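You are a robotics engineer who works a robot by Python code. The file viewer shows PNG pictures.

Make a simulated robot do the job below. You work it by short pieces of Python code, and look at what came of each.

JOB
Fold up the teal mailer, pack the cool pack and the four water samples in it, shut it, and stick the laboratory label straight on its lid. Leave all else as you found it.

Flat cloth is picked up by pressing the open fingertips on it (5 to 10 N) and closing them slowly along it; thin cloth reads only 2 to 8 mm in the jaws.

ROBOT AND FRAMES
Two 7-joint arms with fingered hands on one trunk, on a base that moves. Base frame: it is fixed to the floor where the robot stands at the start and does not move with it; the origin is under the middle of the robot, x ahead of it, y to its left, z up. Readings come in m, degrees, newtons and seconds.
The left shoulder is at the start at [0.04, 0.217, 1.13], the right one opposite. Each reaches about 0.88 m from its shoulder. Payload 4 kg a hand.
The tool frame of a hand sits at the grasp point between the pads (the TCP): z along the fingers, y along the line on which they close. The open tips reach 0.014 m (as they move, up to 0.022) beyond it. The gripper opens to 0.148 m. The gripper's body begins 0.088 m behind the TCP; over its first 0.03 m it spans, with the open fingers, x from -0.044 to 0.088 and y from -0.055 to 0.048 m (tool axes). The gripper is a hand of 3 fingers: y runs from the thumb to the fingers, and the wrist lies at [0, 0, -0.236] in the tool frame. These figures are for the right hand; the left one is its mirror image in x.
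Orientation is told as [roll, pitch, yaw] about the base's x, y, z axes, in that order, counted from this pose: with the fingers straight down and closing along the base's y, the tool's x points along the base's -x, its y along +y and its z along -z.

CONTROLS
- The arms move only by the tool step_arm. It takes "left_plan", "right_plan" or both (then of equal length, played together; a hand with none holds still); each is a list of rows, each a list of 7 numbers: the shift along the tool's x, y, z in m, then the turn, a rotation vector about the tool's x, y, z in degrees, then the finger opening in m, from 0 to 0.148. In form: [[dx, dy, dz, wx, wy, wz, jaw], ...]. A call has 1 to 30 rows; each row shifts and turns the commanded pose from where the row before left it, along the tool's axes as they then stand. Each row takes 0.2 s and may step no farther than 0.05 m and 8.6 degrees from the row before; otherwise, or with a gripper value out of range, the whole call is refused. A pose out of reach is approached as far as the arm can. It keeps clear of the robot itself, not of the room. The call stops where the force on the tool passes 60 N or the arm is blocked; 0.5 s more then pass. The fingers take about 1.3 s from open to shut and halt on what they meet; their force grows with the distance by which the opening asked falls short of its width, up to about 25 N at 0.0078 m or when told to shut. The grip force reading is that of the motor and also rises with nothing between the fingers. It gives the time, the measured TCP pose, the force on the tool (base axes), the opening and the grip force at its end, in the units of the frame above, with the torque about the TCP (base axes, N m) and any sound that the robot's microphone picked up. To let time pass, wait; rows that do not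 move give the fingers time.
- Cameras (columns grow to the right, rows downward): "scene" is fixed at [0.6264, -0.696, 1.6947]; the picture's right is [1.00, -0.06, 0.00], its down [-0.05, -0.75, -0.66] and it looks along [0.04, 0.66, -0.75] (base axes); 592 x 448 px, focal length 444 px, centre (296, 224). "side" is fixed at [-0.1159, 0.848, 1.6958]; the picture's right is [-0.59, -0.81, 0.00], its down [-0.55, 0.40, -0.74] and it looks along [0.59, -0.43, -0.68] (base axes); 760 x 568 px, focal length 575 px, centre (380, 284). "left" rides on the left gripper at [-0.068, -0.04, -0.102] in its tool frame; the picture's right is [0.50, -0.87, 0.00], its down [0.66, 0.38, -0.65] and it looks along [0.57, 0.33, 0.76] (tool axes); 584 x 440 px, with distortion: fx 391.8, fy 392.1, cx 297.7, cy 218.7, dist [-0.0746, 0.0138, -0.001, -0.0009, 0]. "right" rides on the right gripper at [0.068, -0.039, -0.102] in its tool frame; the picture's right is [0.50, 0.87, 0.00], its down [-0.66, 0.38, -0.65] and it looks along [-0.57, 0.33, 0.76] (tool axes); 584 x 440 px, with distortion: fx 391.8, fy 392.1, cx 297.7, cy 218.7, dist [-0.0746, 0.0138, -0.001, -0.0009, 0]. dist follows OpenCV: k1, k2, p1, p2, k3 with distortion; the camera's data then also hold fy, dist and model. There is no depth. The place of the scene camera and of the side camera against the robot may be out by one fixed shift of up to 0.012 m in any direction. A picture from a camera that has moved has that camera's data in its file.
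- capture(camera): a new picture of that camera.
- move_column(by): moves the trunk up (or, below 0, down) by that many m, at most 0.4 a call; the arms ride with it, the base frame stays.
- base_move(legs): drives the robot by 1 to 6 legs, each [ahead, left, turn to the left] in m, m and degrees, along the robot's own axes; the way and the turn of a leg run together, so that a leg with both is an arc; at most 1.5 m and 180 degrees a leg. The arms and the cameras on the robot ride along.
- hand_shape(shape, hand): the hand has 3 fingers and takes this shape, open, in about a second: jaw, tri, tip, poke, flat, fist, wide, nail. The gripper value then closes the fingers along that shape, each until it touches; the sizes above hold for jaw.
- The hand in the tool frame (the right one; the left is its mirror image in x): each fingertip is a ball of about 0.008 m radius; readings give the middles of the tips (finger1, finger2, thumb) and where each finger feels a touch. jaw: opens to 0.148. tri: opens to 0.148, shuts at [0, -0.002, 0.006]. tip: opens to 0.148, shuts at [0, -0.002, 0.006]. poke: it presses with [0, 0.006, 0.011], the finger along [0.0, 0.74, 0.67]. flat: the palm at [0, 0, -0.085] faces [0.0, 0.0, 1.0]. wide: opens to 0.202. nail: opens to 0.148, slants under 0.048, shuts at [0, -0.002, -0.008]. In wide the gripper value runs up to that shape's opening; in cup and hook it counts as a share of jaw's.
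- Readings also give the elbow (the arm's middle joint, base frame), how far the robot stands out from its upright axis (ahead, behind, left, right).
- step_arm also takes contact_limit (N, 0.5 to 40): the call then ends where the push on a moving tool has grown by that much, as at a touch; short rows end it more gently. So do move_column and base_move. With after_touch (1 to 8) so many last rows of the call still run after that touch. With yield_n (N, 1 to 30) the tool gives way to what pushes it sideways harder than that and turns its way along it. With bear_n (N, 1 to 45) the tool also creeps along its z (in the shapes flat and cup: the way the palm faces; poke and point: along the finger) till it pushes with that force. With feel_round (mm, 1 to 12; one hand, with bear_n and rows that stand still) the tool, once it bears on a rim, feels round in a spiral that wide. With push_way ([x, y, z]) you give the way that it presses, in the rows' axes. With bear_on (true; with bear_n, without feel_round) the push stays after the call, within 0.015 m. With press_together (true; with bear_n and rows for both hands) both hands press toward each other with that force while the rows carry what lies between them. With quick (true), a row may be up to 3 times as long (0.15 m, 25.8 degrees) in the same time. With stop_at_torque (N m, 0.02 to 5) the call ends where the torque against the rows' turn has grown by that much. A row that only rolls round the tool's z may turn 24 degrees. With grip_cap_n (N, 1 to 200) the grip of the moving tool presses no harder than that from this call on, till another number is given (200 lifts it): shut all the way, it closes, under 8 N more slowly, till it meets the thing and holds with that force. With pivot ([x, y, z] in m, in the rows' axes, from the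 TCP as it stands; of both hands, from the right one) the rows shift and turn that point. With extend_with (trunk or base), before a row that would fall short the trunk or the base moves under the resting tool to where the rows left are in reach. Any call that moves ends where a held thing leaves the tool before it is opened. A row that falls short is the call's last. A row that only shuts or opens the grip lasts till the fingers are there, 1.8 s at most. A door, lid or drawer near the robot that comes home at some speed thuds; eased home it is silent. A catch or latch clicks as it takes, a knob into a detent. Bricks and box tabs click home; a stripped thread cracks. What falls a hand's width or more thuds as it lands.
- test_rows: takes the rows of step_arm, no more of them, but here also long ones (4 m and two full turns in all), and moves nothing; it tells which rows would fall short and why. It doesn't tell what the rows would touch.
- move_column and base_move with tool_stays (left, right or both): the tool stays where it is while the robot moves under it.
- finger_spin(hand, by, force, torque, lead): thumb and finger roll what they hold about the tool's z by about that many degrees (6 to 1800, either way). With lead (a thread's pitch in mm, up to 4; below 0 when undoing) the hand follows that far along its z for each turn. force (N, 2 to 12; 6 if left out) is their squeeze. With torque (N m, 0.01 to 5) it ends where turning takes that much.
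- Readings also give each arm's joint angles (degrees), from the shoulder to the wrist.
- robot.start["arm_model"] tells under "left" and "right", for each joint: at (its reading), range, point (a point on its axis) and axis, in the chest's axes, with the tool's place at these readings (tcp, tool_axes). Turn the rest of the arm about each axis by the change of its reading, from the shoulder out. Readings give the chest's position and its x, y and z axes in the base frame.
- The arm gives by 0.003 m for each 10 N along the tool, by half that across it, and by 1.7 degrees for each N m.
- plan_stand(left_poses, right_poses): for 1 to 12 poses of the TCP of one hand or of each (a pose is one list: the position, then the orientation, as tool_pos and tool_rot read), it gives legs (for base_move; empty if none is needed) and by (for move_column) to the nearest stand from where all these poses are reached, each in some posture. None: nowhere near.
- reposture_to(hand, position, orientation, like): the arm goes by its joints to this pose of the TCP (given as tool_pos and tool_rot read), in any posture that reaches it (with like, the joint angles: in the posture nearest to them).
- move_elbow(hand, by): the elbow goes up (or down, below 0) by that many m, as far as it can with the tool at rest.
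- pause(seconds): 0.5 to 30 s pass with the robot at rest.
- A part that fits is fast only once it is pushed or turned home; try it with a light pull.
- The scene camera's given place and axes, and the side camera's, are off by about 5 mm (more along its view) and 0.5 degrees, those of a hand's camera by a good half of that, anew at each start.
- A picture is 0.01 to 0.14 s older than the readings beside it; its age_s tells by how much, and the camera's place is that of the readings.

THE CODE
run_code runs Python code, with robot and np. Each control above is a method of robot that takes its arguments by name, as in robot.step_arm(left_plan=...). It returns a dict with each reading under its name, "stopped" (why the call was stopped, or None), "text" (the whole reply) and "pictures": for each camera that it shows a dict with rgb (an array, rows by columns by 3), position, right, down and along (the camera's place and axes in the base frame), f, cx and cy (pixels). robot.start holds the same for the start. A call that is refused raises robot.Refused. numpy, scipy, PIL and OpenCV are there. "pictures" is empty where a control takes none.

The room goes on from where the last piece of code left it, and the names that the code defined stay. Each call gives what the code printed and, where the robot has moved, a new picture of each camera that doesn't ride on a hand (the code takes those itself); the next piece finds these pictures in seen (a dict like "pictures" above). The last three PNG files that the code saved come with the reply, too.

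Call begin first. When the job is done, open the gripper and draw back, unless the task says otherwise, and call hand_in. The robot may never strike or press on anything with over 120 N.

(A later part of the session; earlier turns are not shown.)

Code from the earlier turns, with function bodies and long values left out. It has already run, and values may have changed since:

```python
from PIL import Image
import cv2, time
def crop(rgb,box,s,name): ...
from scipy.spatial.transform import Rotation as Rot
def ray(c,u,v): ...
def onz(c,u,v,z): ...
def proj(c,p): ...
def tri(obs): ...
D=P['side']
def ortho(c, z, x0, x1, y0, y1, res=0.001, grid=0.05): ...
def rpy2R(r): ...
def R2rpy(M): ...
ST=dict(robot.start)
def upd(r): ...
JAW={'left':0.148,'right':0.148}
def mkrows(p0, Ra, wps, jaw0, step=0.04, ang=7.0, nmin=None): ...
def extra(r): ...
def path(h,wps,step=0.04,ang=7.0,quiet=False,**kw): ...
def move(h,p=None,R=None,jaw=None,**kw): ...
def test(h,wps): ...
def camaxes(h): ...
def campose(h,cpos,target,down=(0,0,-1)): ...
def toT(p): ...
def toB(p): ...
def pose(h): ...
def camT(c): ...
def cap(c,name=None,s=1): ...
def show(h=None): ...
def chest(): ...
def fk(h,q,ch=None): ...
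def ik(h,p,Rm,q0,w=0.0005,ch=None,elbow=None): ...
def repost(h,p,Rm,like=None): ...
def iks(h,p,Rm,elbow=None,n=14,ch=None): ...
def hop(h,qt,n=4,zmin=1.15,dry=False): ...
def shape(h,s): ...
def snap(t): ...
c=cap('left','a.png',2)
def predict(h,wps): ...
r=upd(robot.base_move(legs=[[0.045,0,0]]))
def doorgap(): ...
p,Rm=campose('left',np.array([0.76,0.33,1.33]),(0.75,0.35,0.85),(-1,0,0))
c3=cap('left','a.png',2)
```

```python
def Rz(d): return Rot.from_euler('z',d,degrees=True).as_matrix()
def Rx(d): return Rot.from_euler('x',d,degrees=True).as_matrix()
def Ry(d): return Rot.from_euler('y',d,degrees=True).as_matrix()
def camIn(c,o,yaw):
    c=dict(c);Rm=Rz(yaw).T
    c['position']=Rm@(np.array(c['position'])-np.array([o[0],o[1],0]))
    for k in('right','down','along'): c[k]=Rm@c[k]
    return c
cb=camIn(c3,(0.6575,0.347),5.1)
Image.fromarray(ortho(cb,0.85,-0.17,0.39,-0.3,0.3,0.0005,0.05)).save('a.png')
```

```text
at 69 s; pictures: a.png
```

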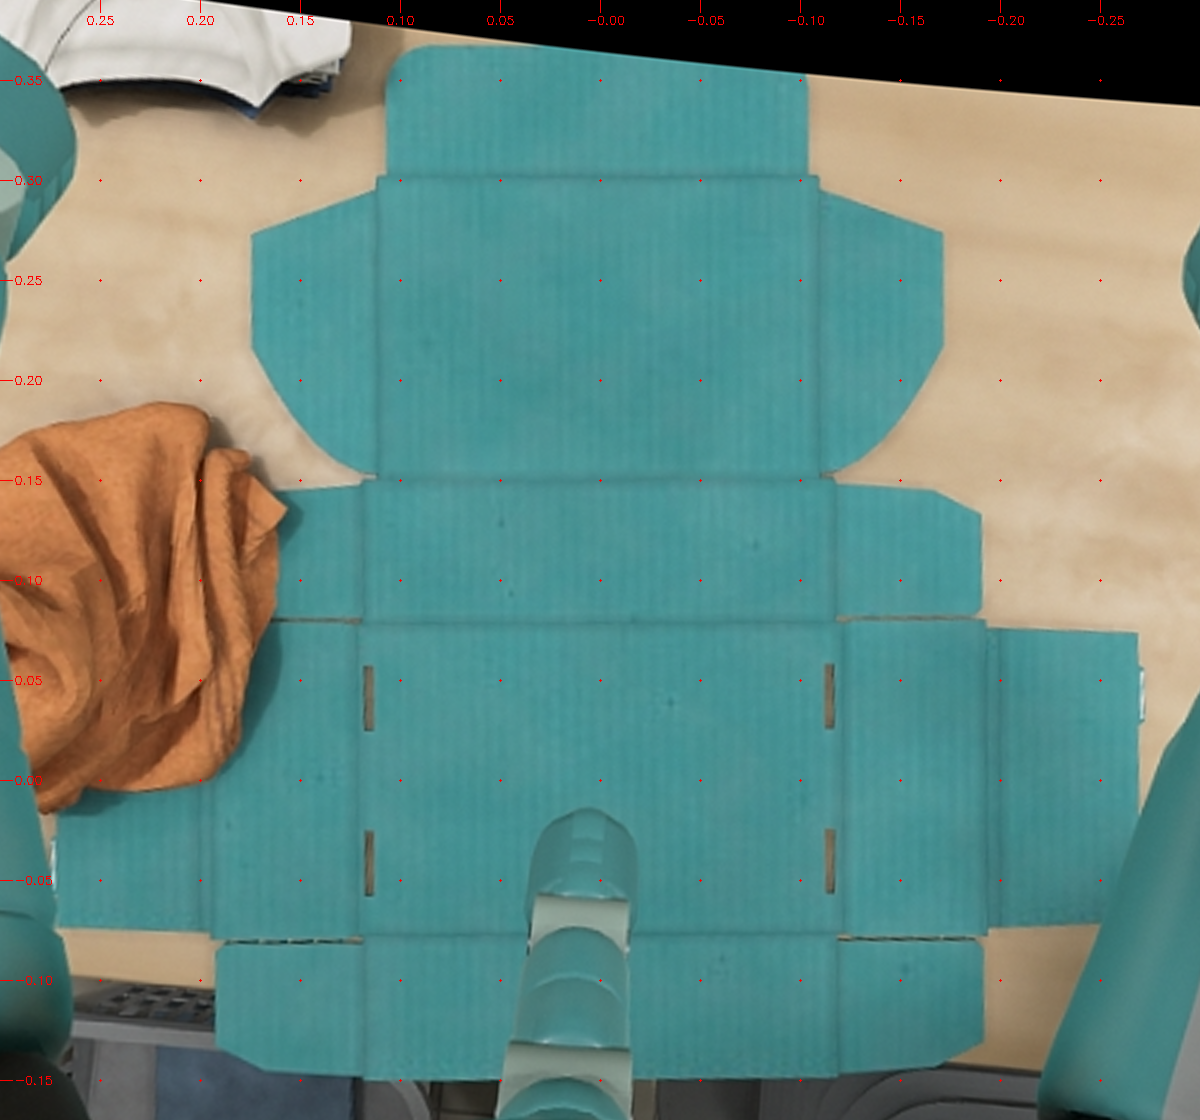

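```python
path('left',[((0.66,0.24,1.2),rpy2R((0,0,60))),((0.66,0.2,1.2),rpy2R((0,0,120)))])
move('right',(0.66,-0.05,1.03),rpy2R((0,0,90)))
def thumbview(t):
    c=cap('left');p,Rm=pose('right')
    ys=np.arange(0.08,-0.1,-0.0005);zs=np.arange(-0.13,0.03,0.0005)
    Z,Y=np.meshgrid(zs,ys,indexing='ij')
    pts=p+(Rm@np.stack([0*Y.ravel(),Y.ravel(),Z.ravel()])).T
    uv=proj(c,pts).reshape(*Y.shape,2).astype(np.float32)
    im=cv2.remap(c['rgb'],uv[...,0]-.5,uv[...,1]-.5,cv2.INTER_CUBIC).copy()
    for y in np.arange(0.08,-0.1,-0.02):
        for z in np.arange(-0.12,0.03,0.02): cv2.circle(im,(int(round((0.08-y)/0.0005)),int(round((z+0.13)/0.0005))),1,(255,0,0),-1)
    tp=ST['right_fingertips'][2];cv2.circle(im,(int((0.08-tp[1])/0.0005),int((tp[2]+0.13)/0.0005)),16,(255,255,0),1)
    cv2.putText(im,t,(5,15),0,0.5,(255,0,0),1);return im
ims=[]
for s,js in [('jaw',[0.148,0.09,0.05,0.02,0.0]),('nail',[0.048,0.02]),('poke',[]),('flat',[])]:
    shape('right',s)
    if not js: ims.append(thumbview(s))
    for j in js:
        move('right',jaw=j,quiet=True);ims.append(thumbview(s+str(j)))
Image.fromarray(np.vstack([np.hstack(ims[i:i+3]) for i in range(0,len(ims),3)])).save('a.png')
c=cap('left','b.png',1.5)
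```

```text
> left joints allow a turn about the tool's z of: [220.0, -140.0]
L p [0.6613 0.2005 1.1986] r [  0.2  -0.3 120.3] F [0.6 0.2 0. ] w 0.1478 g 0.0 el [0.53 0.43 1.33] q [ 105   40  -76  103 -129  143   41]
  > right joints allow a turn about the tool's z of: [150.0, -220.0]
R p [ 0.6617 -0.0482  1.0299] r [-0.  -0.2 90.3] F [-0.1 -1.1  0.2] w 0.1355 g 0.0 el [ 0.59 -0.32  1.25] q [  91   21  -87  105 -126  113   46]
at 91 s; pictures: scene, side, a.png, b.png
```

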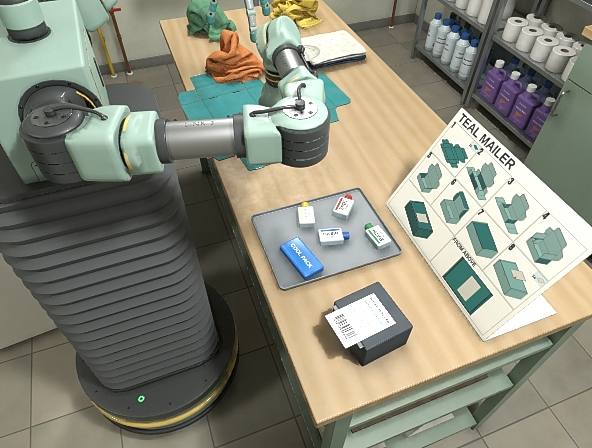

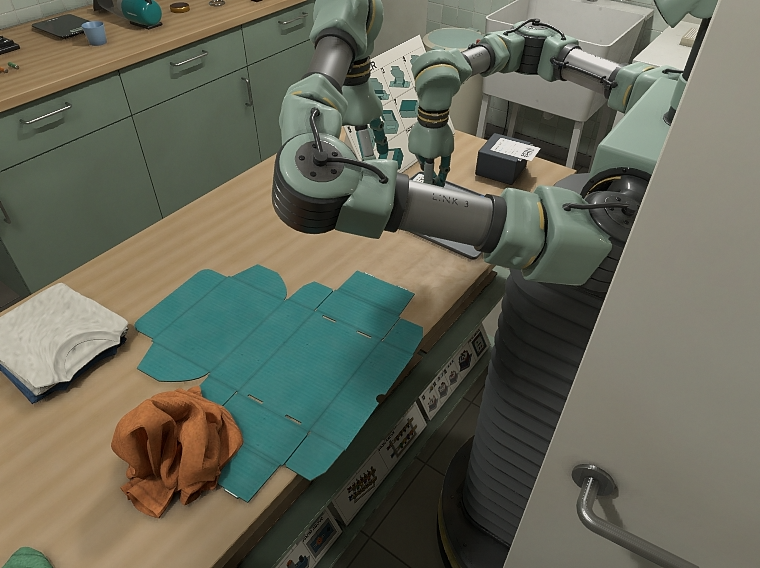

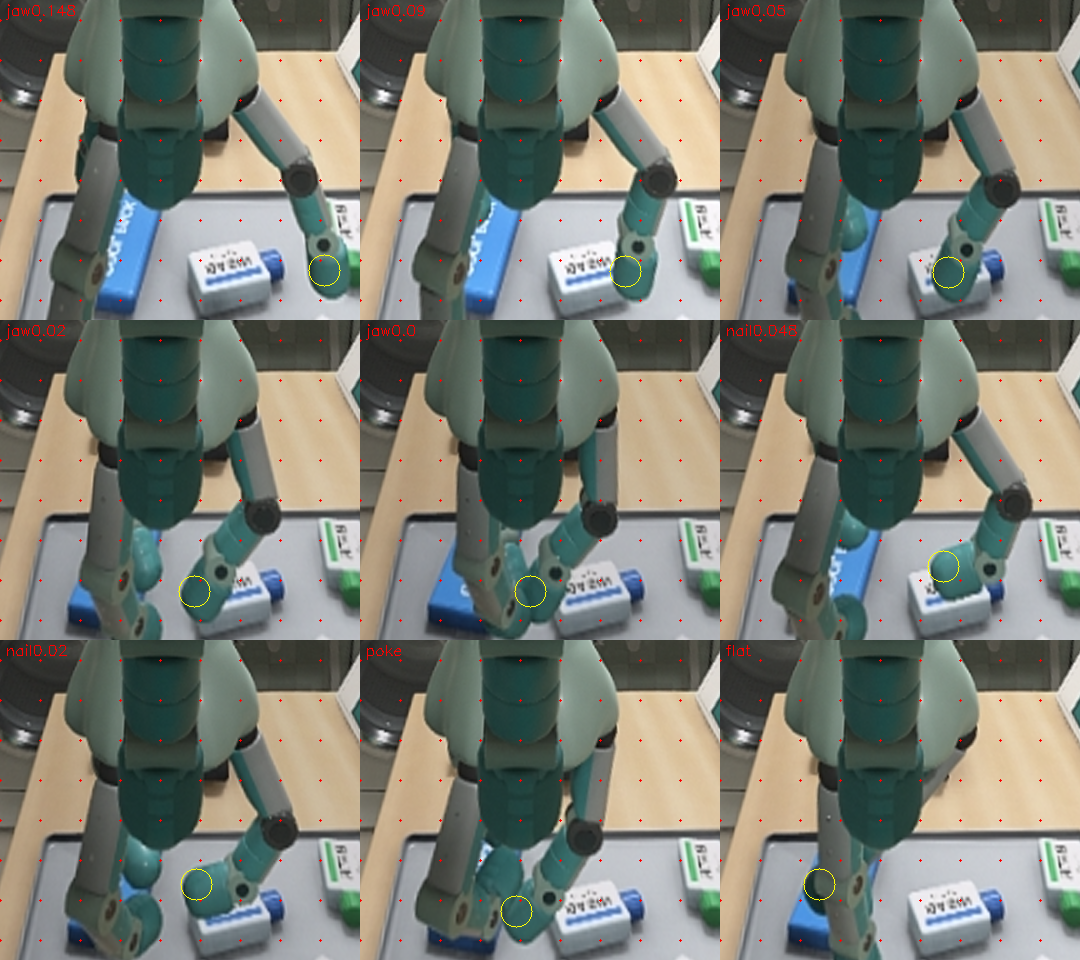

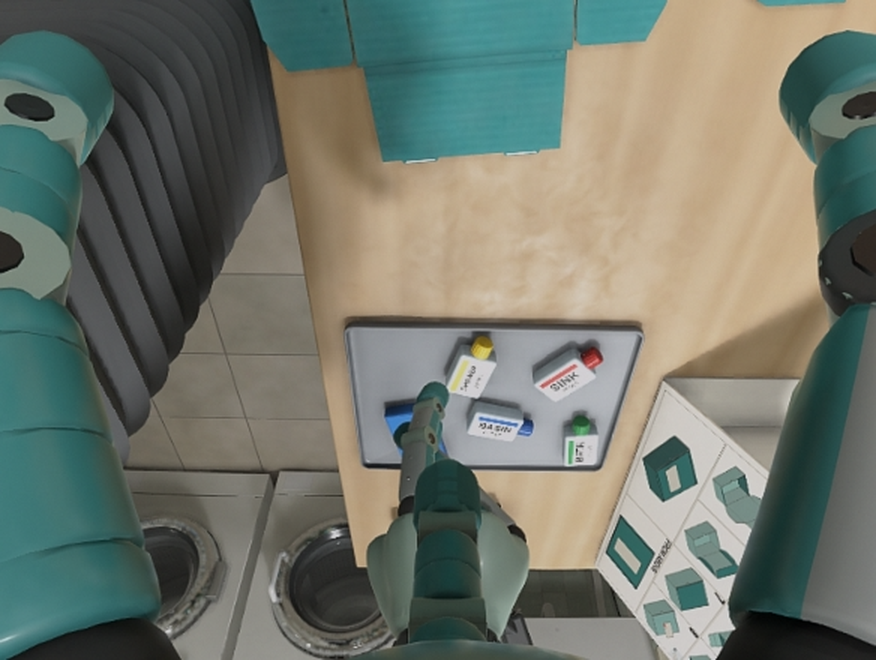

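```python
shape('right','jaw')
move('right',(0.6,-0.25,1.12),rpy2R((0,0,120)),0.148)
path('left',[((0.66,0.3,1.1),rpy2R((0,0,65)),0.1),((0.6575,0.347,0.885),rpy2R((0,0,65)),0.1)])
print(doorgap())
r=move('left',(0.6575,0.347,0.855),None,step=0.002,contact_limit=3)
print(r['text'])
```

```text
> right joints allow a turn about the tool's z of: [200.0, -170.0]
R p [ 0.6004 -0.2512  1.1201] r [  0.2   0.2 119.6] F [-0.   0.5  0.8] w 0.1472 g 0.0 el [ 0.47 -0.5   1.32] q [ 108   54  -91  123 -114  118   -1]
  > left joints allow a turn about the tool's z of: [170.0, -200.0]
L p [0.6567 0.3479 0.886 ] r [-0.2 -0.1 64.9] F [ 0.3  0.  -0.1] w 0.1008 g 0.0 el [0.44 0.52 1.19] q [  72   61  -88  105 -131   94   -8]
0.118
  > left joints allow a turn about the tool's z of: [170.0, -200.0] | stopped in row 16 (left hand): the force on the tool changed by as much as was asked; the commanded pose now lies on the row's line, as far along as the tool got
STOPPED stopped in row 16 (left hand): the force on the tool changed by as much as was asked; the commanded pose now lies on the row's line, as far along as the tool got
L p [0.6617 0.3443 0.8586] r [-0.1 -0.1 64.9] F [-0.2 -0.3  1.1] w 0.1012 g 0.1 el [0.44 0.51 1.17] q [  68   59  -88  102 -132   91   -7]
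clock: 101.6
left_tool_pos: [0.5229, 0.5319, 0.8586]
left_tool_rot: [-0.1, -0.1, 82.9]
left_contact_force: [-0.1, -0.3, 1.1]
left_moment: [-0.03, 0.07, 0.01]
left_gripper_width: 0.1012
left_gripper_force: 0.1
left_shape: jaw
left_fingertips: [[-0.0513, 0.0285, 0.0059], [0.0497, 0.0292, 0.0058], [0.0, -0.0584, 0.0059]]
left_touch: [[-0.0512, 0.0343, 0.0153], [0.0525, 0.0332, 0.0147], -]
left_joint angles: [68.5, 58.7, -88.1, 101.7, -131.7, 90.6, -7.1]
left_elbow: [0.2655, 0.6201, 1.1706]
right_tool_pos: [0.6485, -0.0535, 1.12]
right_tool_rot: [0.2, 0.3, 137.6]
right_contact_force: [-0.3, 0.9, -0.5]
right_moment: [0.02, -0.02, -0.02]
right_gripper_width: 0.1472
right_gripper_force: 0.1
right_shape: jaw
right_fingertips: [[0.071, 0.0407, 0.0056], [-0.0707, 0.0416, 0.006], [0.0001, -0.0821, 0.0061]]
right_joint angles: [108.0, 54.5, -90.8, 122.5, -114.0, 118.5, -0.8]
right_elbow: [0.6011, -0.3289, 1.3194]
left joints allow a turn about the tool's z of: [170.0, -200.0]
trunk travel left (down, up): [-0.418, 0.088]
robot x, y, heading: [0.1884, 0.0635, 17.9]
stands out: [0.548, 0.276, 0.582, 0.56]
chest position: [0.1984, 0.0647, 1.2467]
chest axes: [[0.9513, 0.3081, -0.004], [-0.3081, 0.9513, -0.0003], [0.0037, 0.0015, 1.0]]
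stopped in row 16 (left hand): the force on the tool changed by as much as was asked; the commanded pose now lies on the row's line, as far along as the tool got
at 102 s; pictures: scene, side
```

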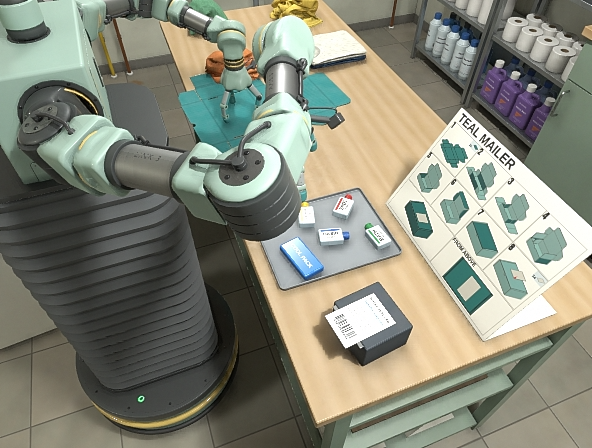

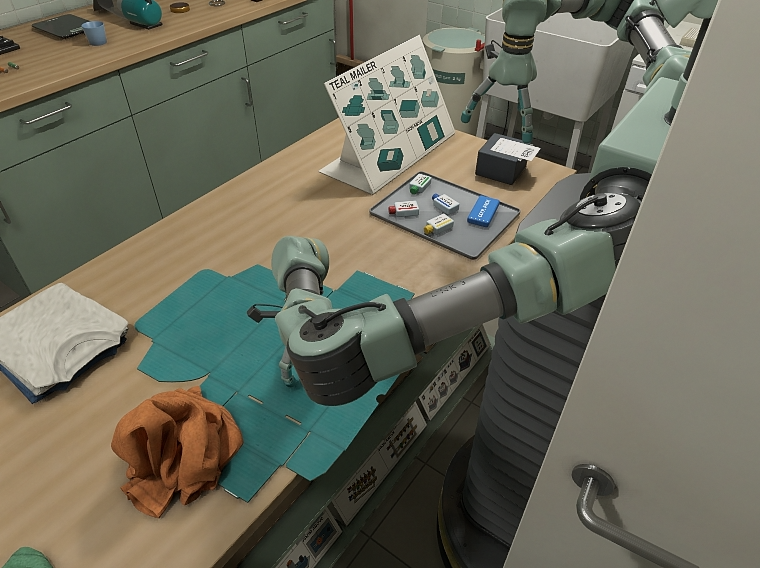

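```python
d0=cap('side')
p,Rm=pose('left')
r=path('left',[(p,Rm,None,4),(p+np.array([0,-0.03,0]),Rm)],step=0.005,bear_n=6)
d1=cap('side')
Image.fromarray(np.hstack([d0['rgb'][300:540,90:340],d1['rgb'][300:540,90:340]])).resize((1250,600),Image.LANCZOS).save('a.png')
```

```text
> left joints allow a turn about the tool's z of: [180.0, -200.0]
L p [0.6612 0.3165 0.858 ] r [-0.1  0.  64.8] F [0.3 2.1 5.6] w 0.0989 g 0.1 el [0.46 0.5  1.17] q [  68   56  -88  103 -133   92   -4]
at 104 s; pictures: scene, side, a.png
```

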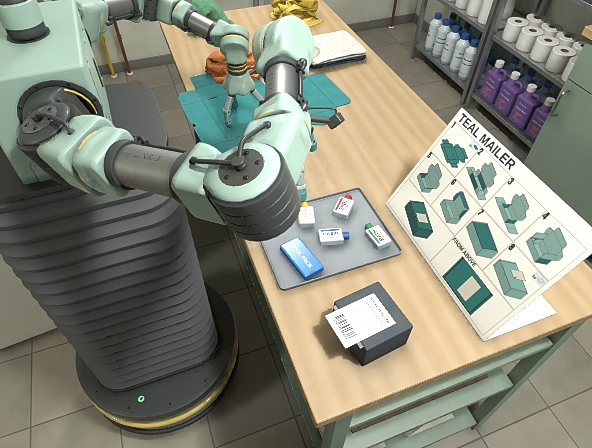

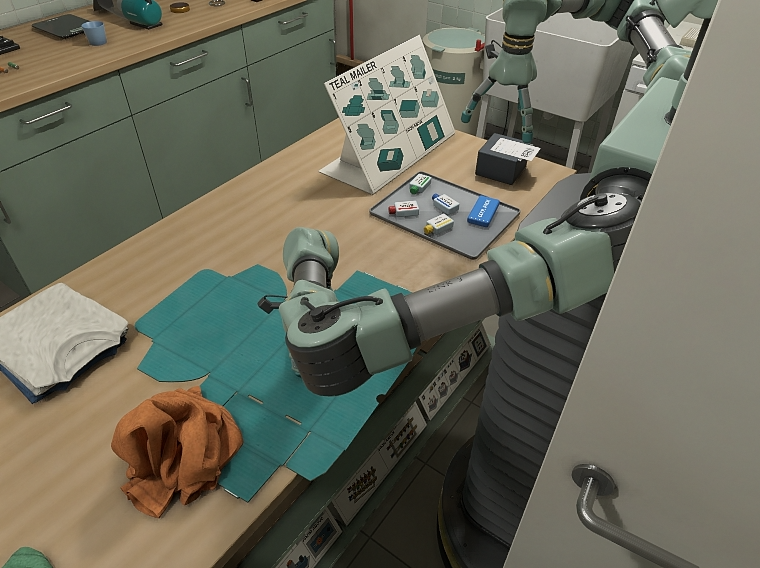

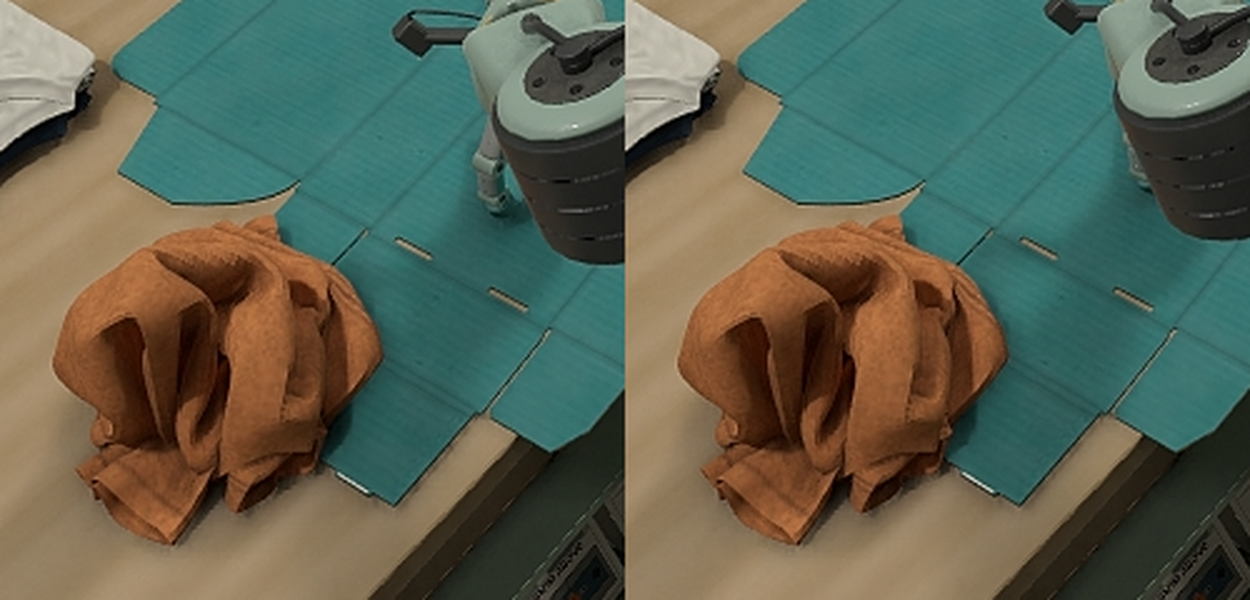

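```python
def F(h,t=0.5):
    r=upd(robot.pause(seconds=t));return toT(r[h+'_contact_force']).round(2)
print(F('left'),ST.get('left_touch'))
for i in range(3):
    p,Rm=pose('left')
    r=path('left',[(p+np.array([0,-0.004,0]),Rm)],step=0.002,bear_n=10,quiet=True)
    print(pose('left')[0],toT(r['left_contact_force']),r.get('left_touch'),r['left_gripper_width'])
d1=cap('side')
Image.fromarray(np.hstack([d0['rgb'][300:540,90:340],d1['rgb'][300:540,90:340]])).resize((1250,600),Image.LANCZOS).save('a.png')
c=cap('left','b.png',2)
```

```text
[-0.55  1.55  5.9 ] [[-0.0527, 0.0298, 0.0155], [0.0514, 0.0324, 0.0152], None]
[0.6614 0.3129 0.8581] [0.1662 3.1004 9.7   ] [[-0.053, 0.0309, 0.0152], [0.0519, 0.0278, 0.015], None] 0.1003
[0.6632 0.31   0.8569] [0.5727 3.7043 9.2   ] [[-0.0532, 0.0305, 0.0153], [0.0522, 0.029, 0.015], None] 0.1011
[0.6621 0.3044 0.858 ] [ 1.588   3.2693 10.8   ] [[-0.0523, 0.0298, 0.0135], [0.0529, 0.0297, 0.0128], None] 0.1004
at 107 s; pictures: scene, side, a.png, b.png
```

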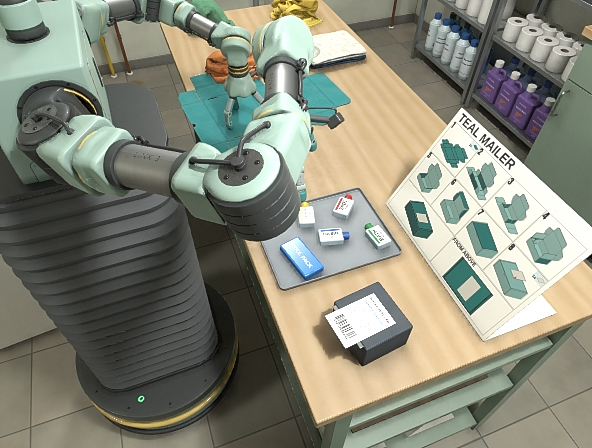

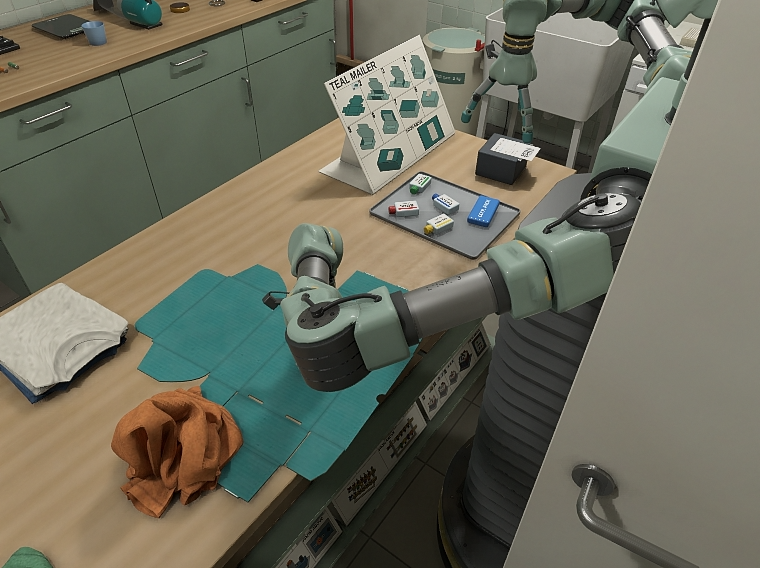

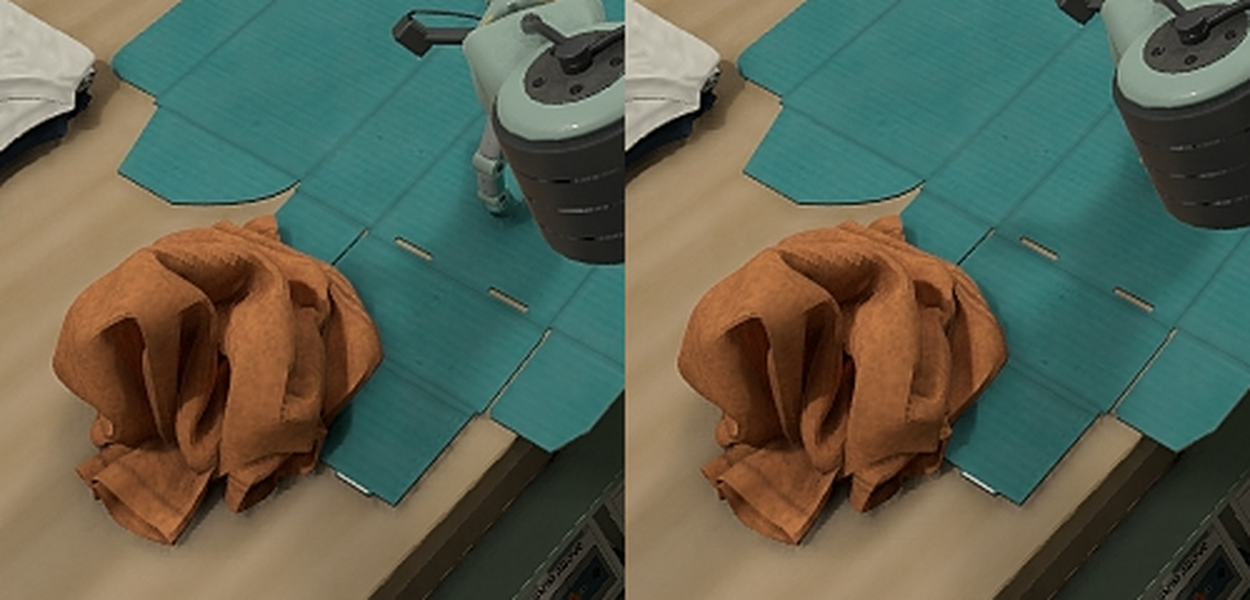

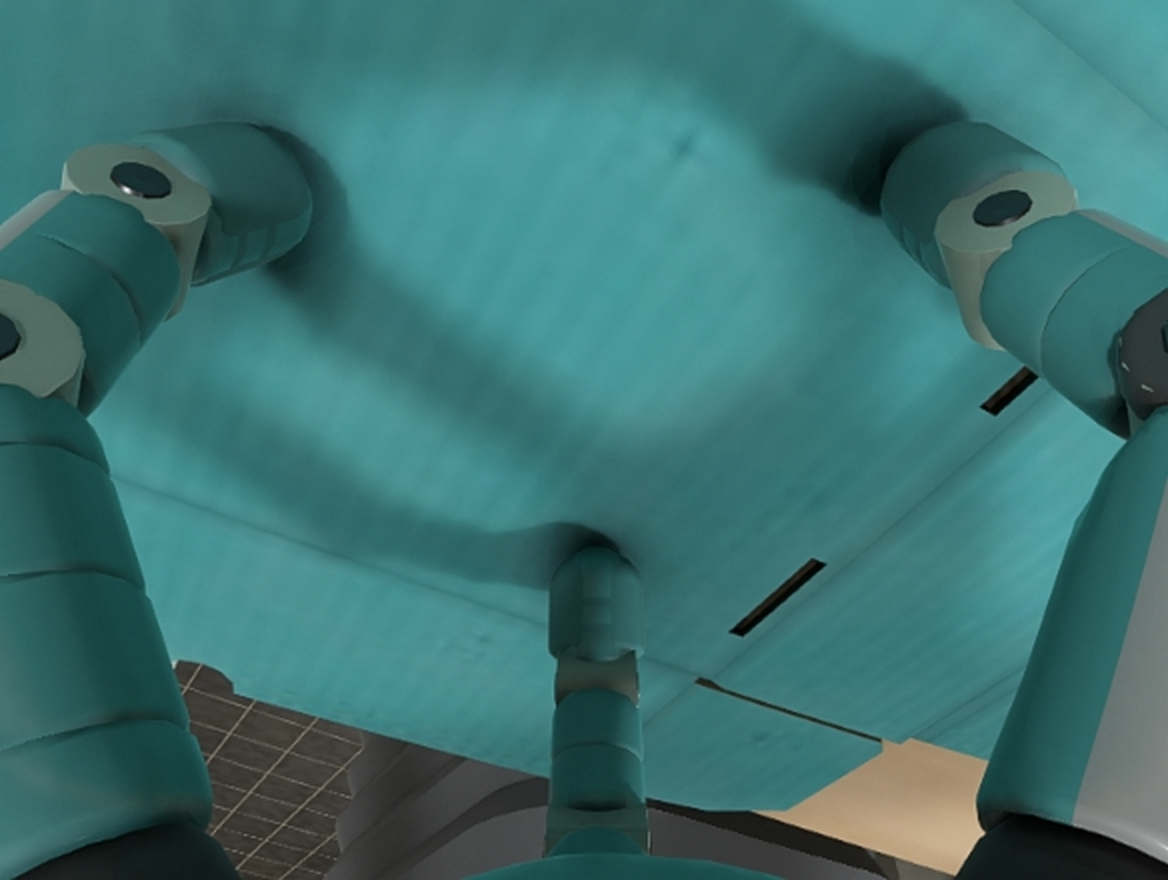

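```python
move('left',(0.66,0.33,0.90),rpy2R((0,0,65)),quiet=True)
shape('left','wide');JAW['left']=0.2
print(ST['left_gripper_width'],ST['left_fingertips'])
move('left',(0.66,0.33,0.862),rpy2R((0,0,65)),quiet=True)
r=move('left',(0.66,0.33,0.83),None,step=0.002,contact_limit=3,quiet=True);show('left');print(r.get('left_touch'))
for i in range(3):
    p,Rm=pose('left')
    r=path('left',[(p,Rm,None,2),(p+np.array([0,-0.008,0]),Rm)],step=0.002,bear_n=8,quiet=True)
    print(pose('left')[0],toT(r['left_contact_force']),r.get('left_touch'),r['left_gripper_width'])
d1=cap('side')
Image.fromarray(np.hstack([d0['rgb'][300:540,90:340],d1['rgb'][300:540,90:340]])).resize((1250,600),Image.LANCZOS).save('a.png')
```

```text
0.1695 [[-0.0928, 0.0532, -0.0101], [0.0946, 0.0555, -0.0116], [0.0001, -0.1045, -0.0082]]
STOPPED stopped in row 15 (left hand): the force on the tool changed by as much as was asked; the commanded pose now lies on the row's line, as far along as the tool got
L p [0.6604 0.3317 0.8391] r [ 0.2 -0.1 65.3] F [-0.  -0.4  1.8] w 0.1999 g 0.0 el [0.45 0.5  1.16] q [  66   56  -88  101 -133   89   -5]
[[-0.0934, 0.0544, -0.0036], [0.0958, 0.0547, -0.0049], None]
[0.6613 0.326  0.8363] [-0.4068  3.602   8.1   ] [[-0.0933, 0.0531, -0.0045], [0.0936, 0.0549, -0.0048], [0.0003, -0.1082, -0.0062]] 0.1992
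[0.6594 0.318  0.837 ] [-0.5352  3.854   9.4   ] [[-0.0949, 0.0543, -0.0073], [0.0942, 0.0538, -0.0051], [0.0, -0.108, -0.0061]] 0.2009
[0.66   0.3106 0.8359] [-0.7825  3.0932  8.1   ] [[-0.0942, 0.0552, -0.0054], [0.096, 0.0563, -0.0061], [-0.0002, -0.1075, -0.007]] 0.2006
at 119 s; pictures: scene, side, a.png
```

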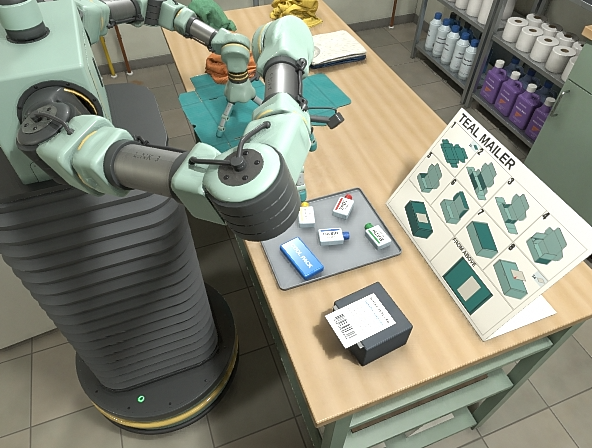

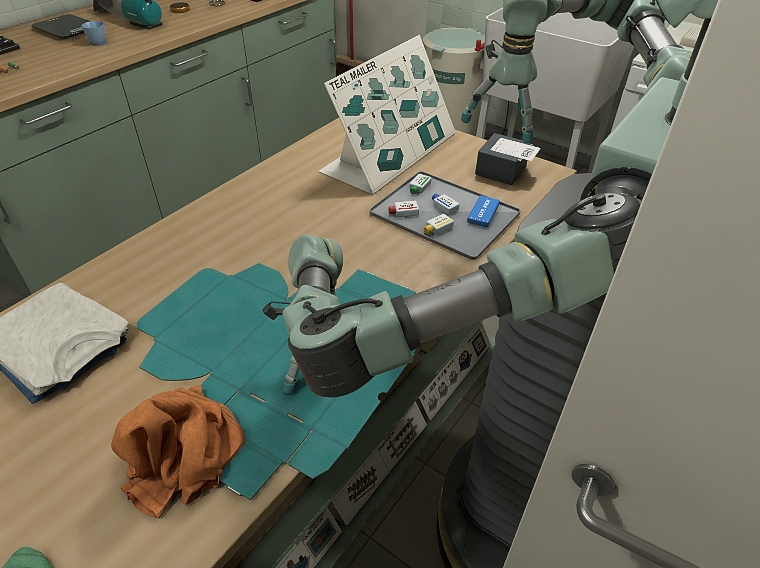

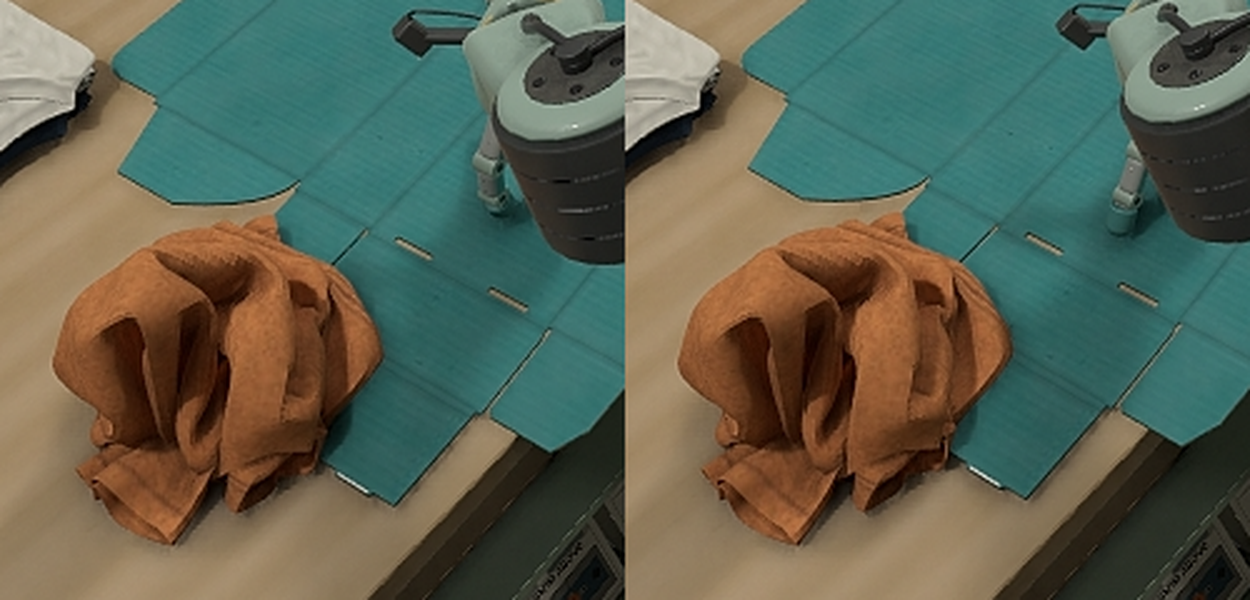

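```python
d0=d1
p,Rm=pose('left')
r=path('left',[(p,Rm,None,6),(p+np.array([0,-0.02,0]),Rm)],step=0.002,bear_n=16,quiet=True)
print(p,pose('left')[0],toT(r['left_contact_force']),r.get('left_touch'),r['left_gripper_width'],r['left_fingertips'])
d1=cap('side')
Image.fromarray(np.hstack([d0['rgb'][300:540,90:340],d1['rgb'][300:540,90:340]])).resize((1250,600),Image.LANCZOS).save('a.png')
```

```text
[0.66   0.3106 0.8359] [0.6603 0.2914 0.8361] [ 0.7509  5.2236 13.6   ] [[-0.0954, 0.0543, -0.0065], [0.0952, 0.0538, -0.0049], [0.0009, -0.1082, -0.0071]] 0.2 [[-0.0952, 0.0553, -0.0118], [0.095, 0.0537, -0.0109], [-0.0004, -0.1078, -0.0128]]
at 122 s; pictures: scene, side, a.png
```

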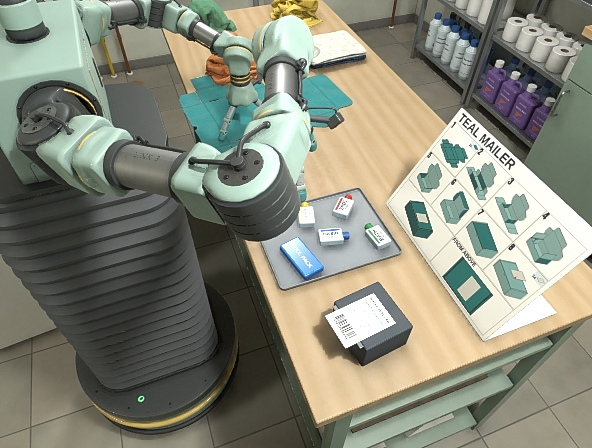

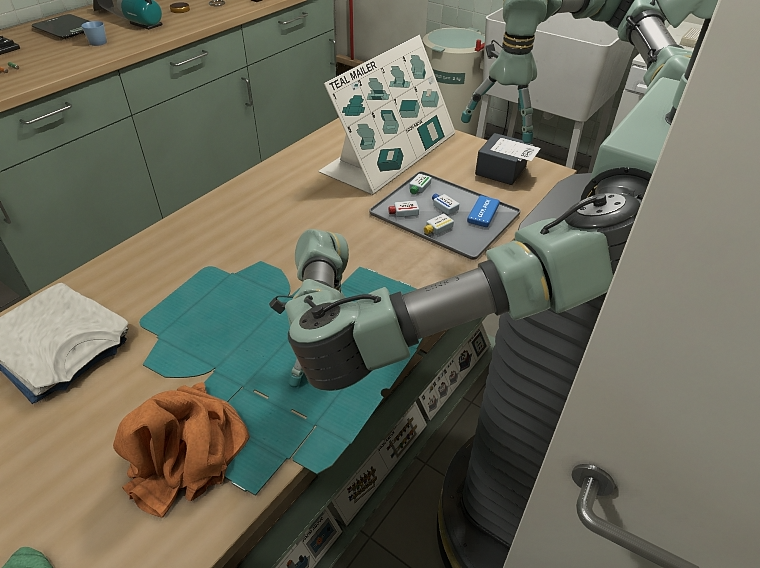

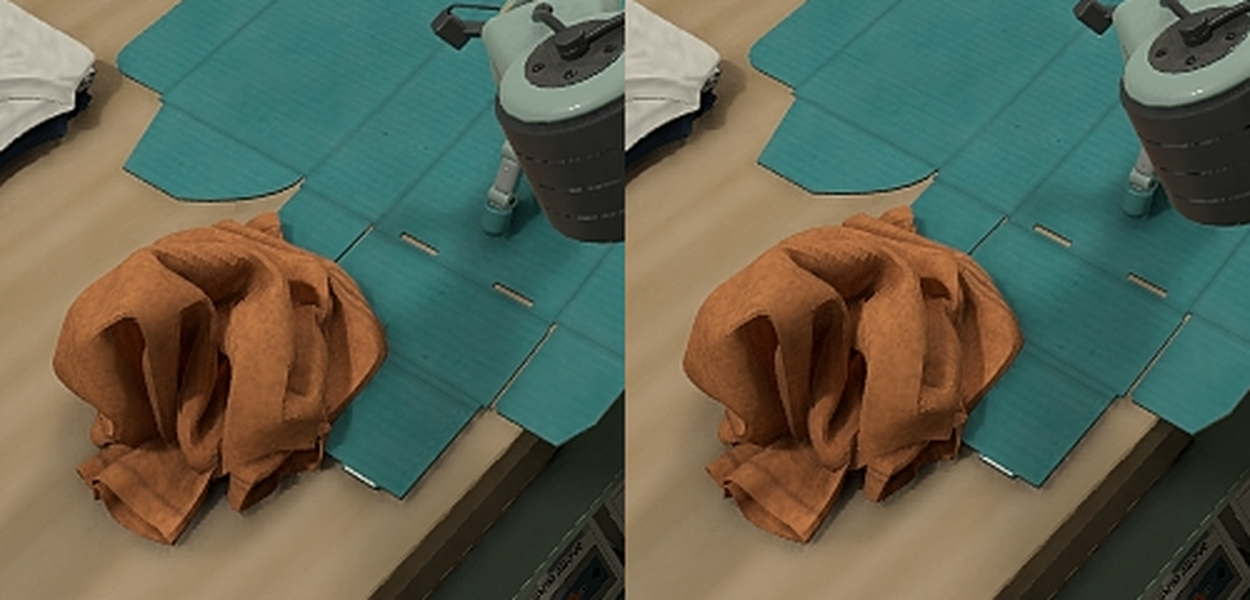

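```python
move('left',(0.66,0.29,0.95),None,quiet=True)
shape('left','jaw');JAW['left']=0.148
p,Rm=campose('left',np.array([0.70,0.48,1.25]),(0.73,0.56,0.85),(-1,-0.6,0))
print(R2rpy(Rm),predict('left',[(p,Rm)]))
move('left',(0.68,0.35,1.1),None,quiet=True)
move('left',p,Rm);print(doorgap())
c4=cap('left')
ZT=0.8435
Image.fromarray(ortho(c4,ZT,0.5,1.0,0.25,0.85,0.0006,0.05)).save('b.png')
```

```text
[-22.7786 -46.4663  67.2645] [(array([ 130.,   75., -132.,  121., -162.,   92.,   -8.]), np.float64(0.0), np.float64(0.0), array([0.35, 0.56, 1.31]))]
  > left joints allow a turn about the tool's z of: [170.0, -180.0]
L p [0.7136 0.5091 1.1252] r [-22.7 -46.7  67.3] F [-0.   0.3 -0.8] w 0.1479 g 0.1 el [0.34 0.56 1.29] q [ 120   77 -119  122 -165   96  -12]
0.079
at 130 s; pictures: scene, side, b.png
```

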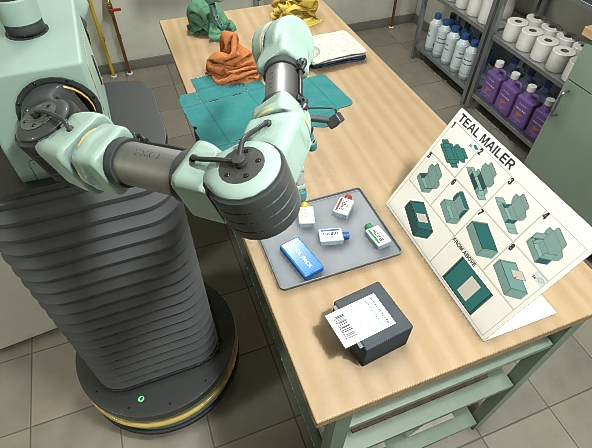

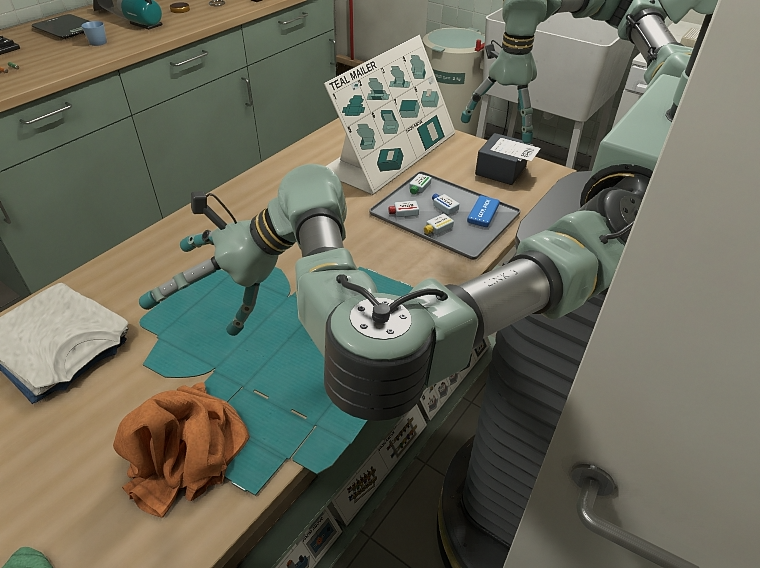

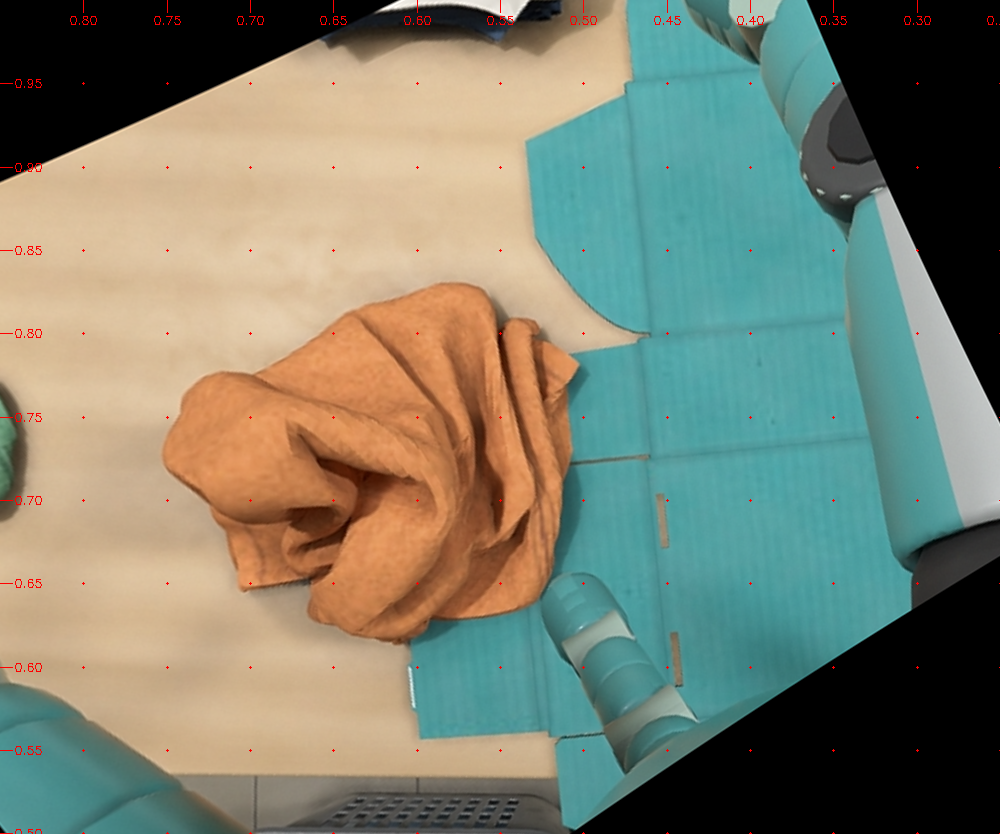

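```python
path('left',[((0.70,0.44,1.05),rpy2R((0,0,0)),0.1)]);print(doorgap())
move('left',(0.705,0.455,0.885),rpy2R((0,0,0)),quiet=True)
move('left',(0.705,0.455,0.863),rpy2R((0,0,0)),step=0.005,contact_limit=3);print(doorgap())
shape('right','wide');JAW['right']=0.2
print(test('right',[((0.665,0.19,0.95),rpy2R((0,0,125))),((0.665,0.19,0.836),rpy2R((0,0,125)))]))
path('right',[((0.63,0.0,1.05),rpy2R((0,0,125))),((0.665,0.19,0.95),rpy2R((0,0,125))),((0.665,0.19,0.86),rpy2R((0,0,125)))])
r=move('right',(0.665,0.19,0.83),None,step=0.002,contact_limit=3);print(r.get('right_touch'))
c=cap('left','a.png',1.5)
```

```text
> left joints allow a turn about the tool's z of: [70.0, -270.0]
L p [0.7016 0.4401 1.051 ] r [-0.2  0.1  0. ] F [ 0.5 -0.6  0. ] w 0.0979 g 0.1 el [0.43 0.52 1.33] q [ 117   60 -124   88 -106   96  -96]
0.116
  > left joints allow a turn about the tool's z of: [80.0, -270.0]
L p [0.7055 0.4561 0.8631] r [-0.  -0.2  0.1] F [ 0.5 -0.3 -1.1] w 0.0979 g 0.0 el [0.46 0.51 1.24] q [  90   58 -120   80 -104   71  -89]
0.125
every row is in reach
right fingertips at the last pose, as now bent (base frame): [[0.616, 0.286, 0.847], [0.464, 0.401, 0.847], [0.639, 0.475, 0.849]]
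  > right joints allow a turn about the tool's z of: [170.0, -190.0]
R p [0.6661 0.1924 0.8609] r [ -0.2  -0.1 124.7] F [ 0.6  0.6 -0.3] w 0.1982 g 0.2 el [ 0.56 -0.07  1.16] q [  74  -20  -99   54 -128   93   13]
  > right joints allow a turn about the tool's z of: [170.0, -190.0] | stopped in row 14 (right hand): the force on the tool changed by as much as was asked; the commanded pose now lies on the row's line, as far along as the tool got
STOPPED stopped in row 14 (right hand): the force on the tool changed by as much as was asked; the commanded pose now lies on the row's line, as far along as the tool got
R p [0.6641 0.1882 0.8393] r [  0.   -0.1 124.7] F [-0.7 -0.7  0.3] w 0.2001 g 0.0 el [ 0.56 -0.06  1.15] q [  72  -20 -100   51 -128   91   12]
[[0.094, 0.0536, -0.0041], None, None]
at 145 s; pictures: scene, side, a.png
```

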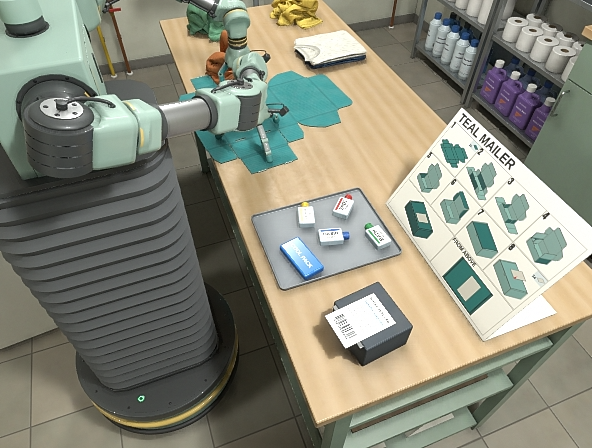

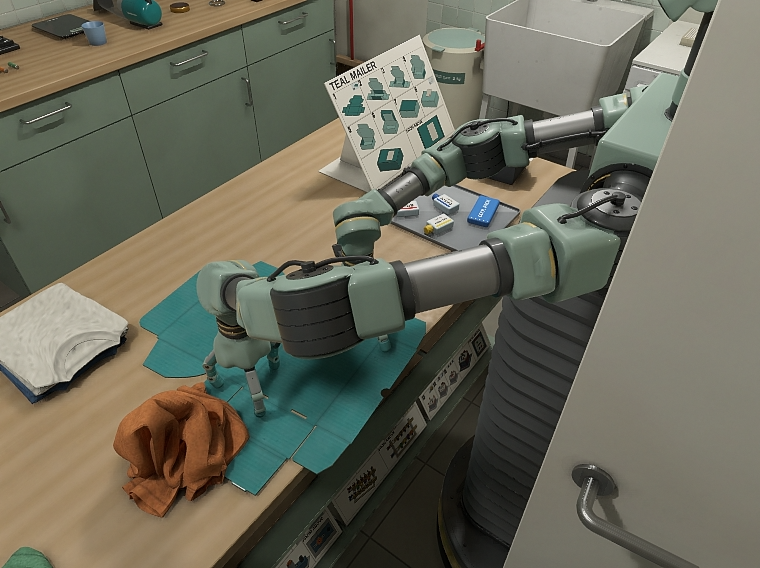

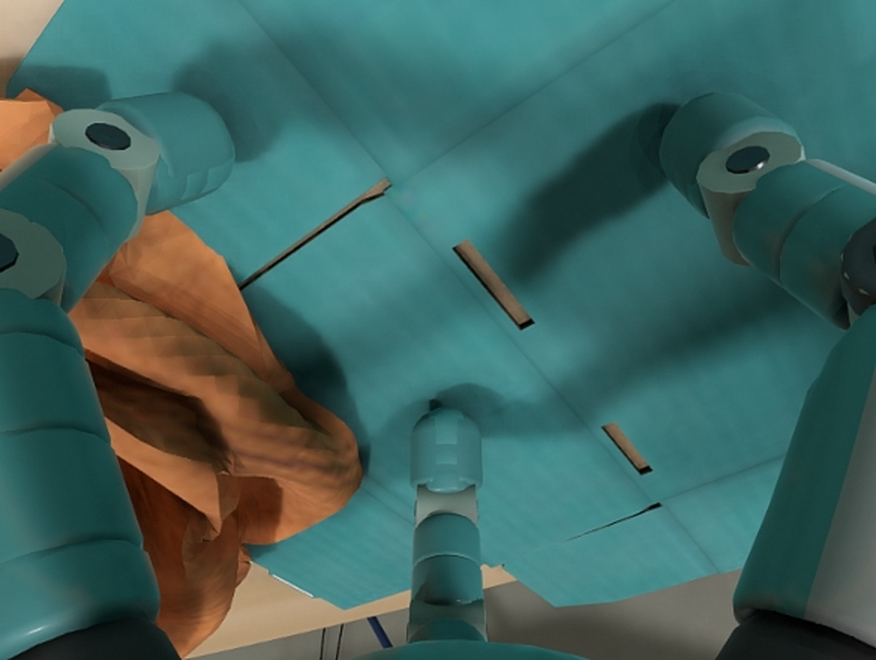

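```python
move('left',(0.705,0.483,0.862),rpy2R((0,0,-8)),step=0.005,contact_limit=4)
d0=cap('side')
p,Rm=pose('right')
r=path('right',[(p,Rm,None,8),(p+np.array([0,-0.05,0]),Rm)],step=0.003,bear_n=18)
d1=cap('side')
Image.fromarray(np.hstack([d0['rgb'][300:540,90:340],d1['rgb'][300:540,90:340]])).resize((1250,600),Image.LANCZOS).save('b.png')
c=cap('left','a.png',1.5)
```

```text
> left joints allow a turn about the tool's z of: [70.0, -280.0]
L p [0.7064 0.4829 0.8617] r [ 0.  -0.1 -8. ] F [0.1 0.8 1. ] w 0.0979 g 0.2 el [0.46 0.51 1.24] q [  89   58 -120   75 -102   70 -102]
  > right joints allow a turn about the tool's z of: [170.0, -190.0]
R p [0.6646 0.1448 0.8353] r [ -0.2  -1.1 124.6] F [ 0.2  6.8 13.7] w 0.2015 g 0.2 el [ 0.58 -0.12  1.14] q [  72  -11 -100   64 -129   90   17]
at 153 s; pictures: scene, side, b.png, a.png
```

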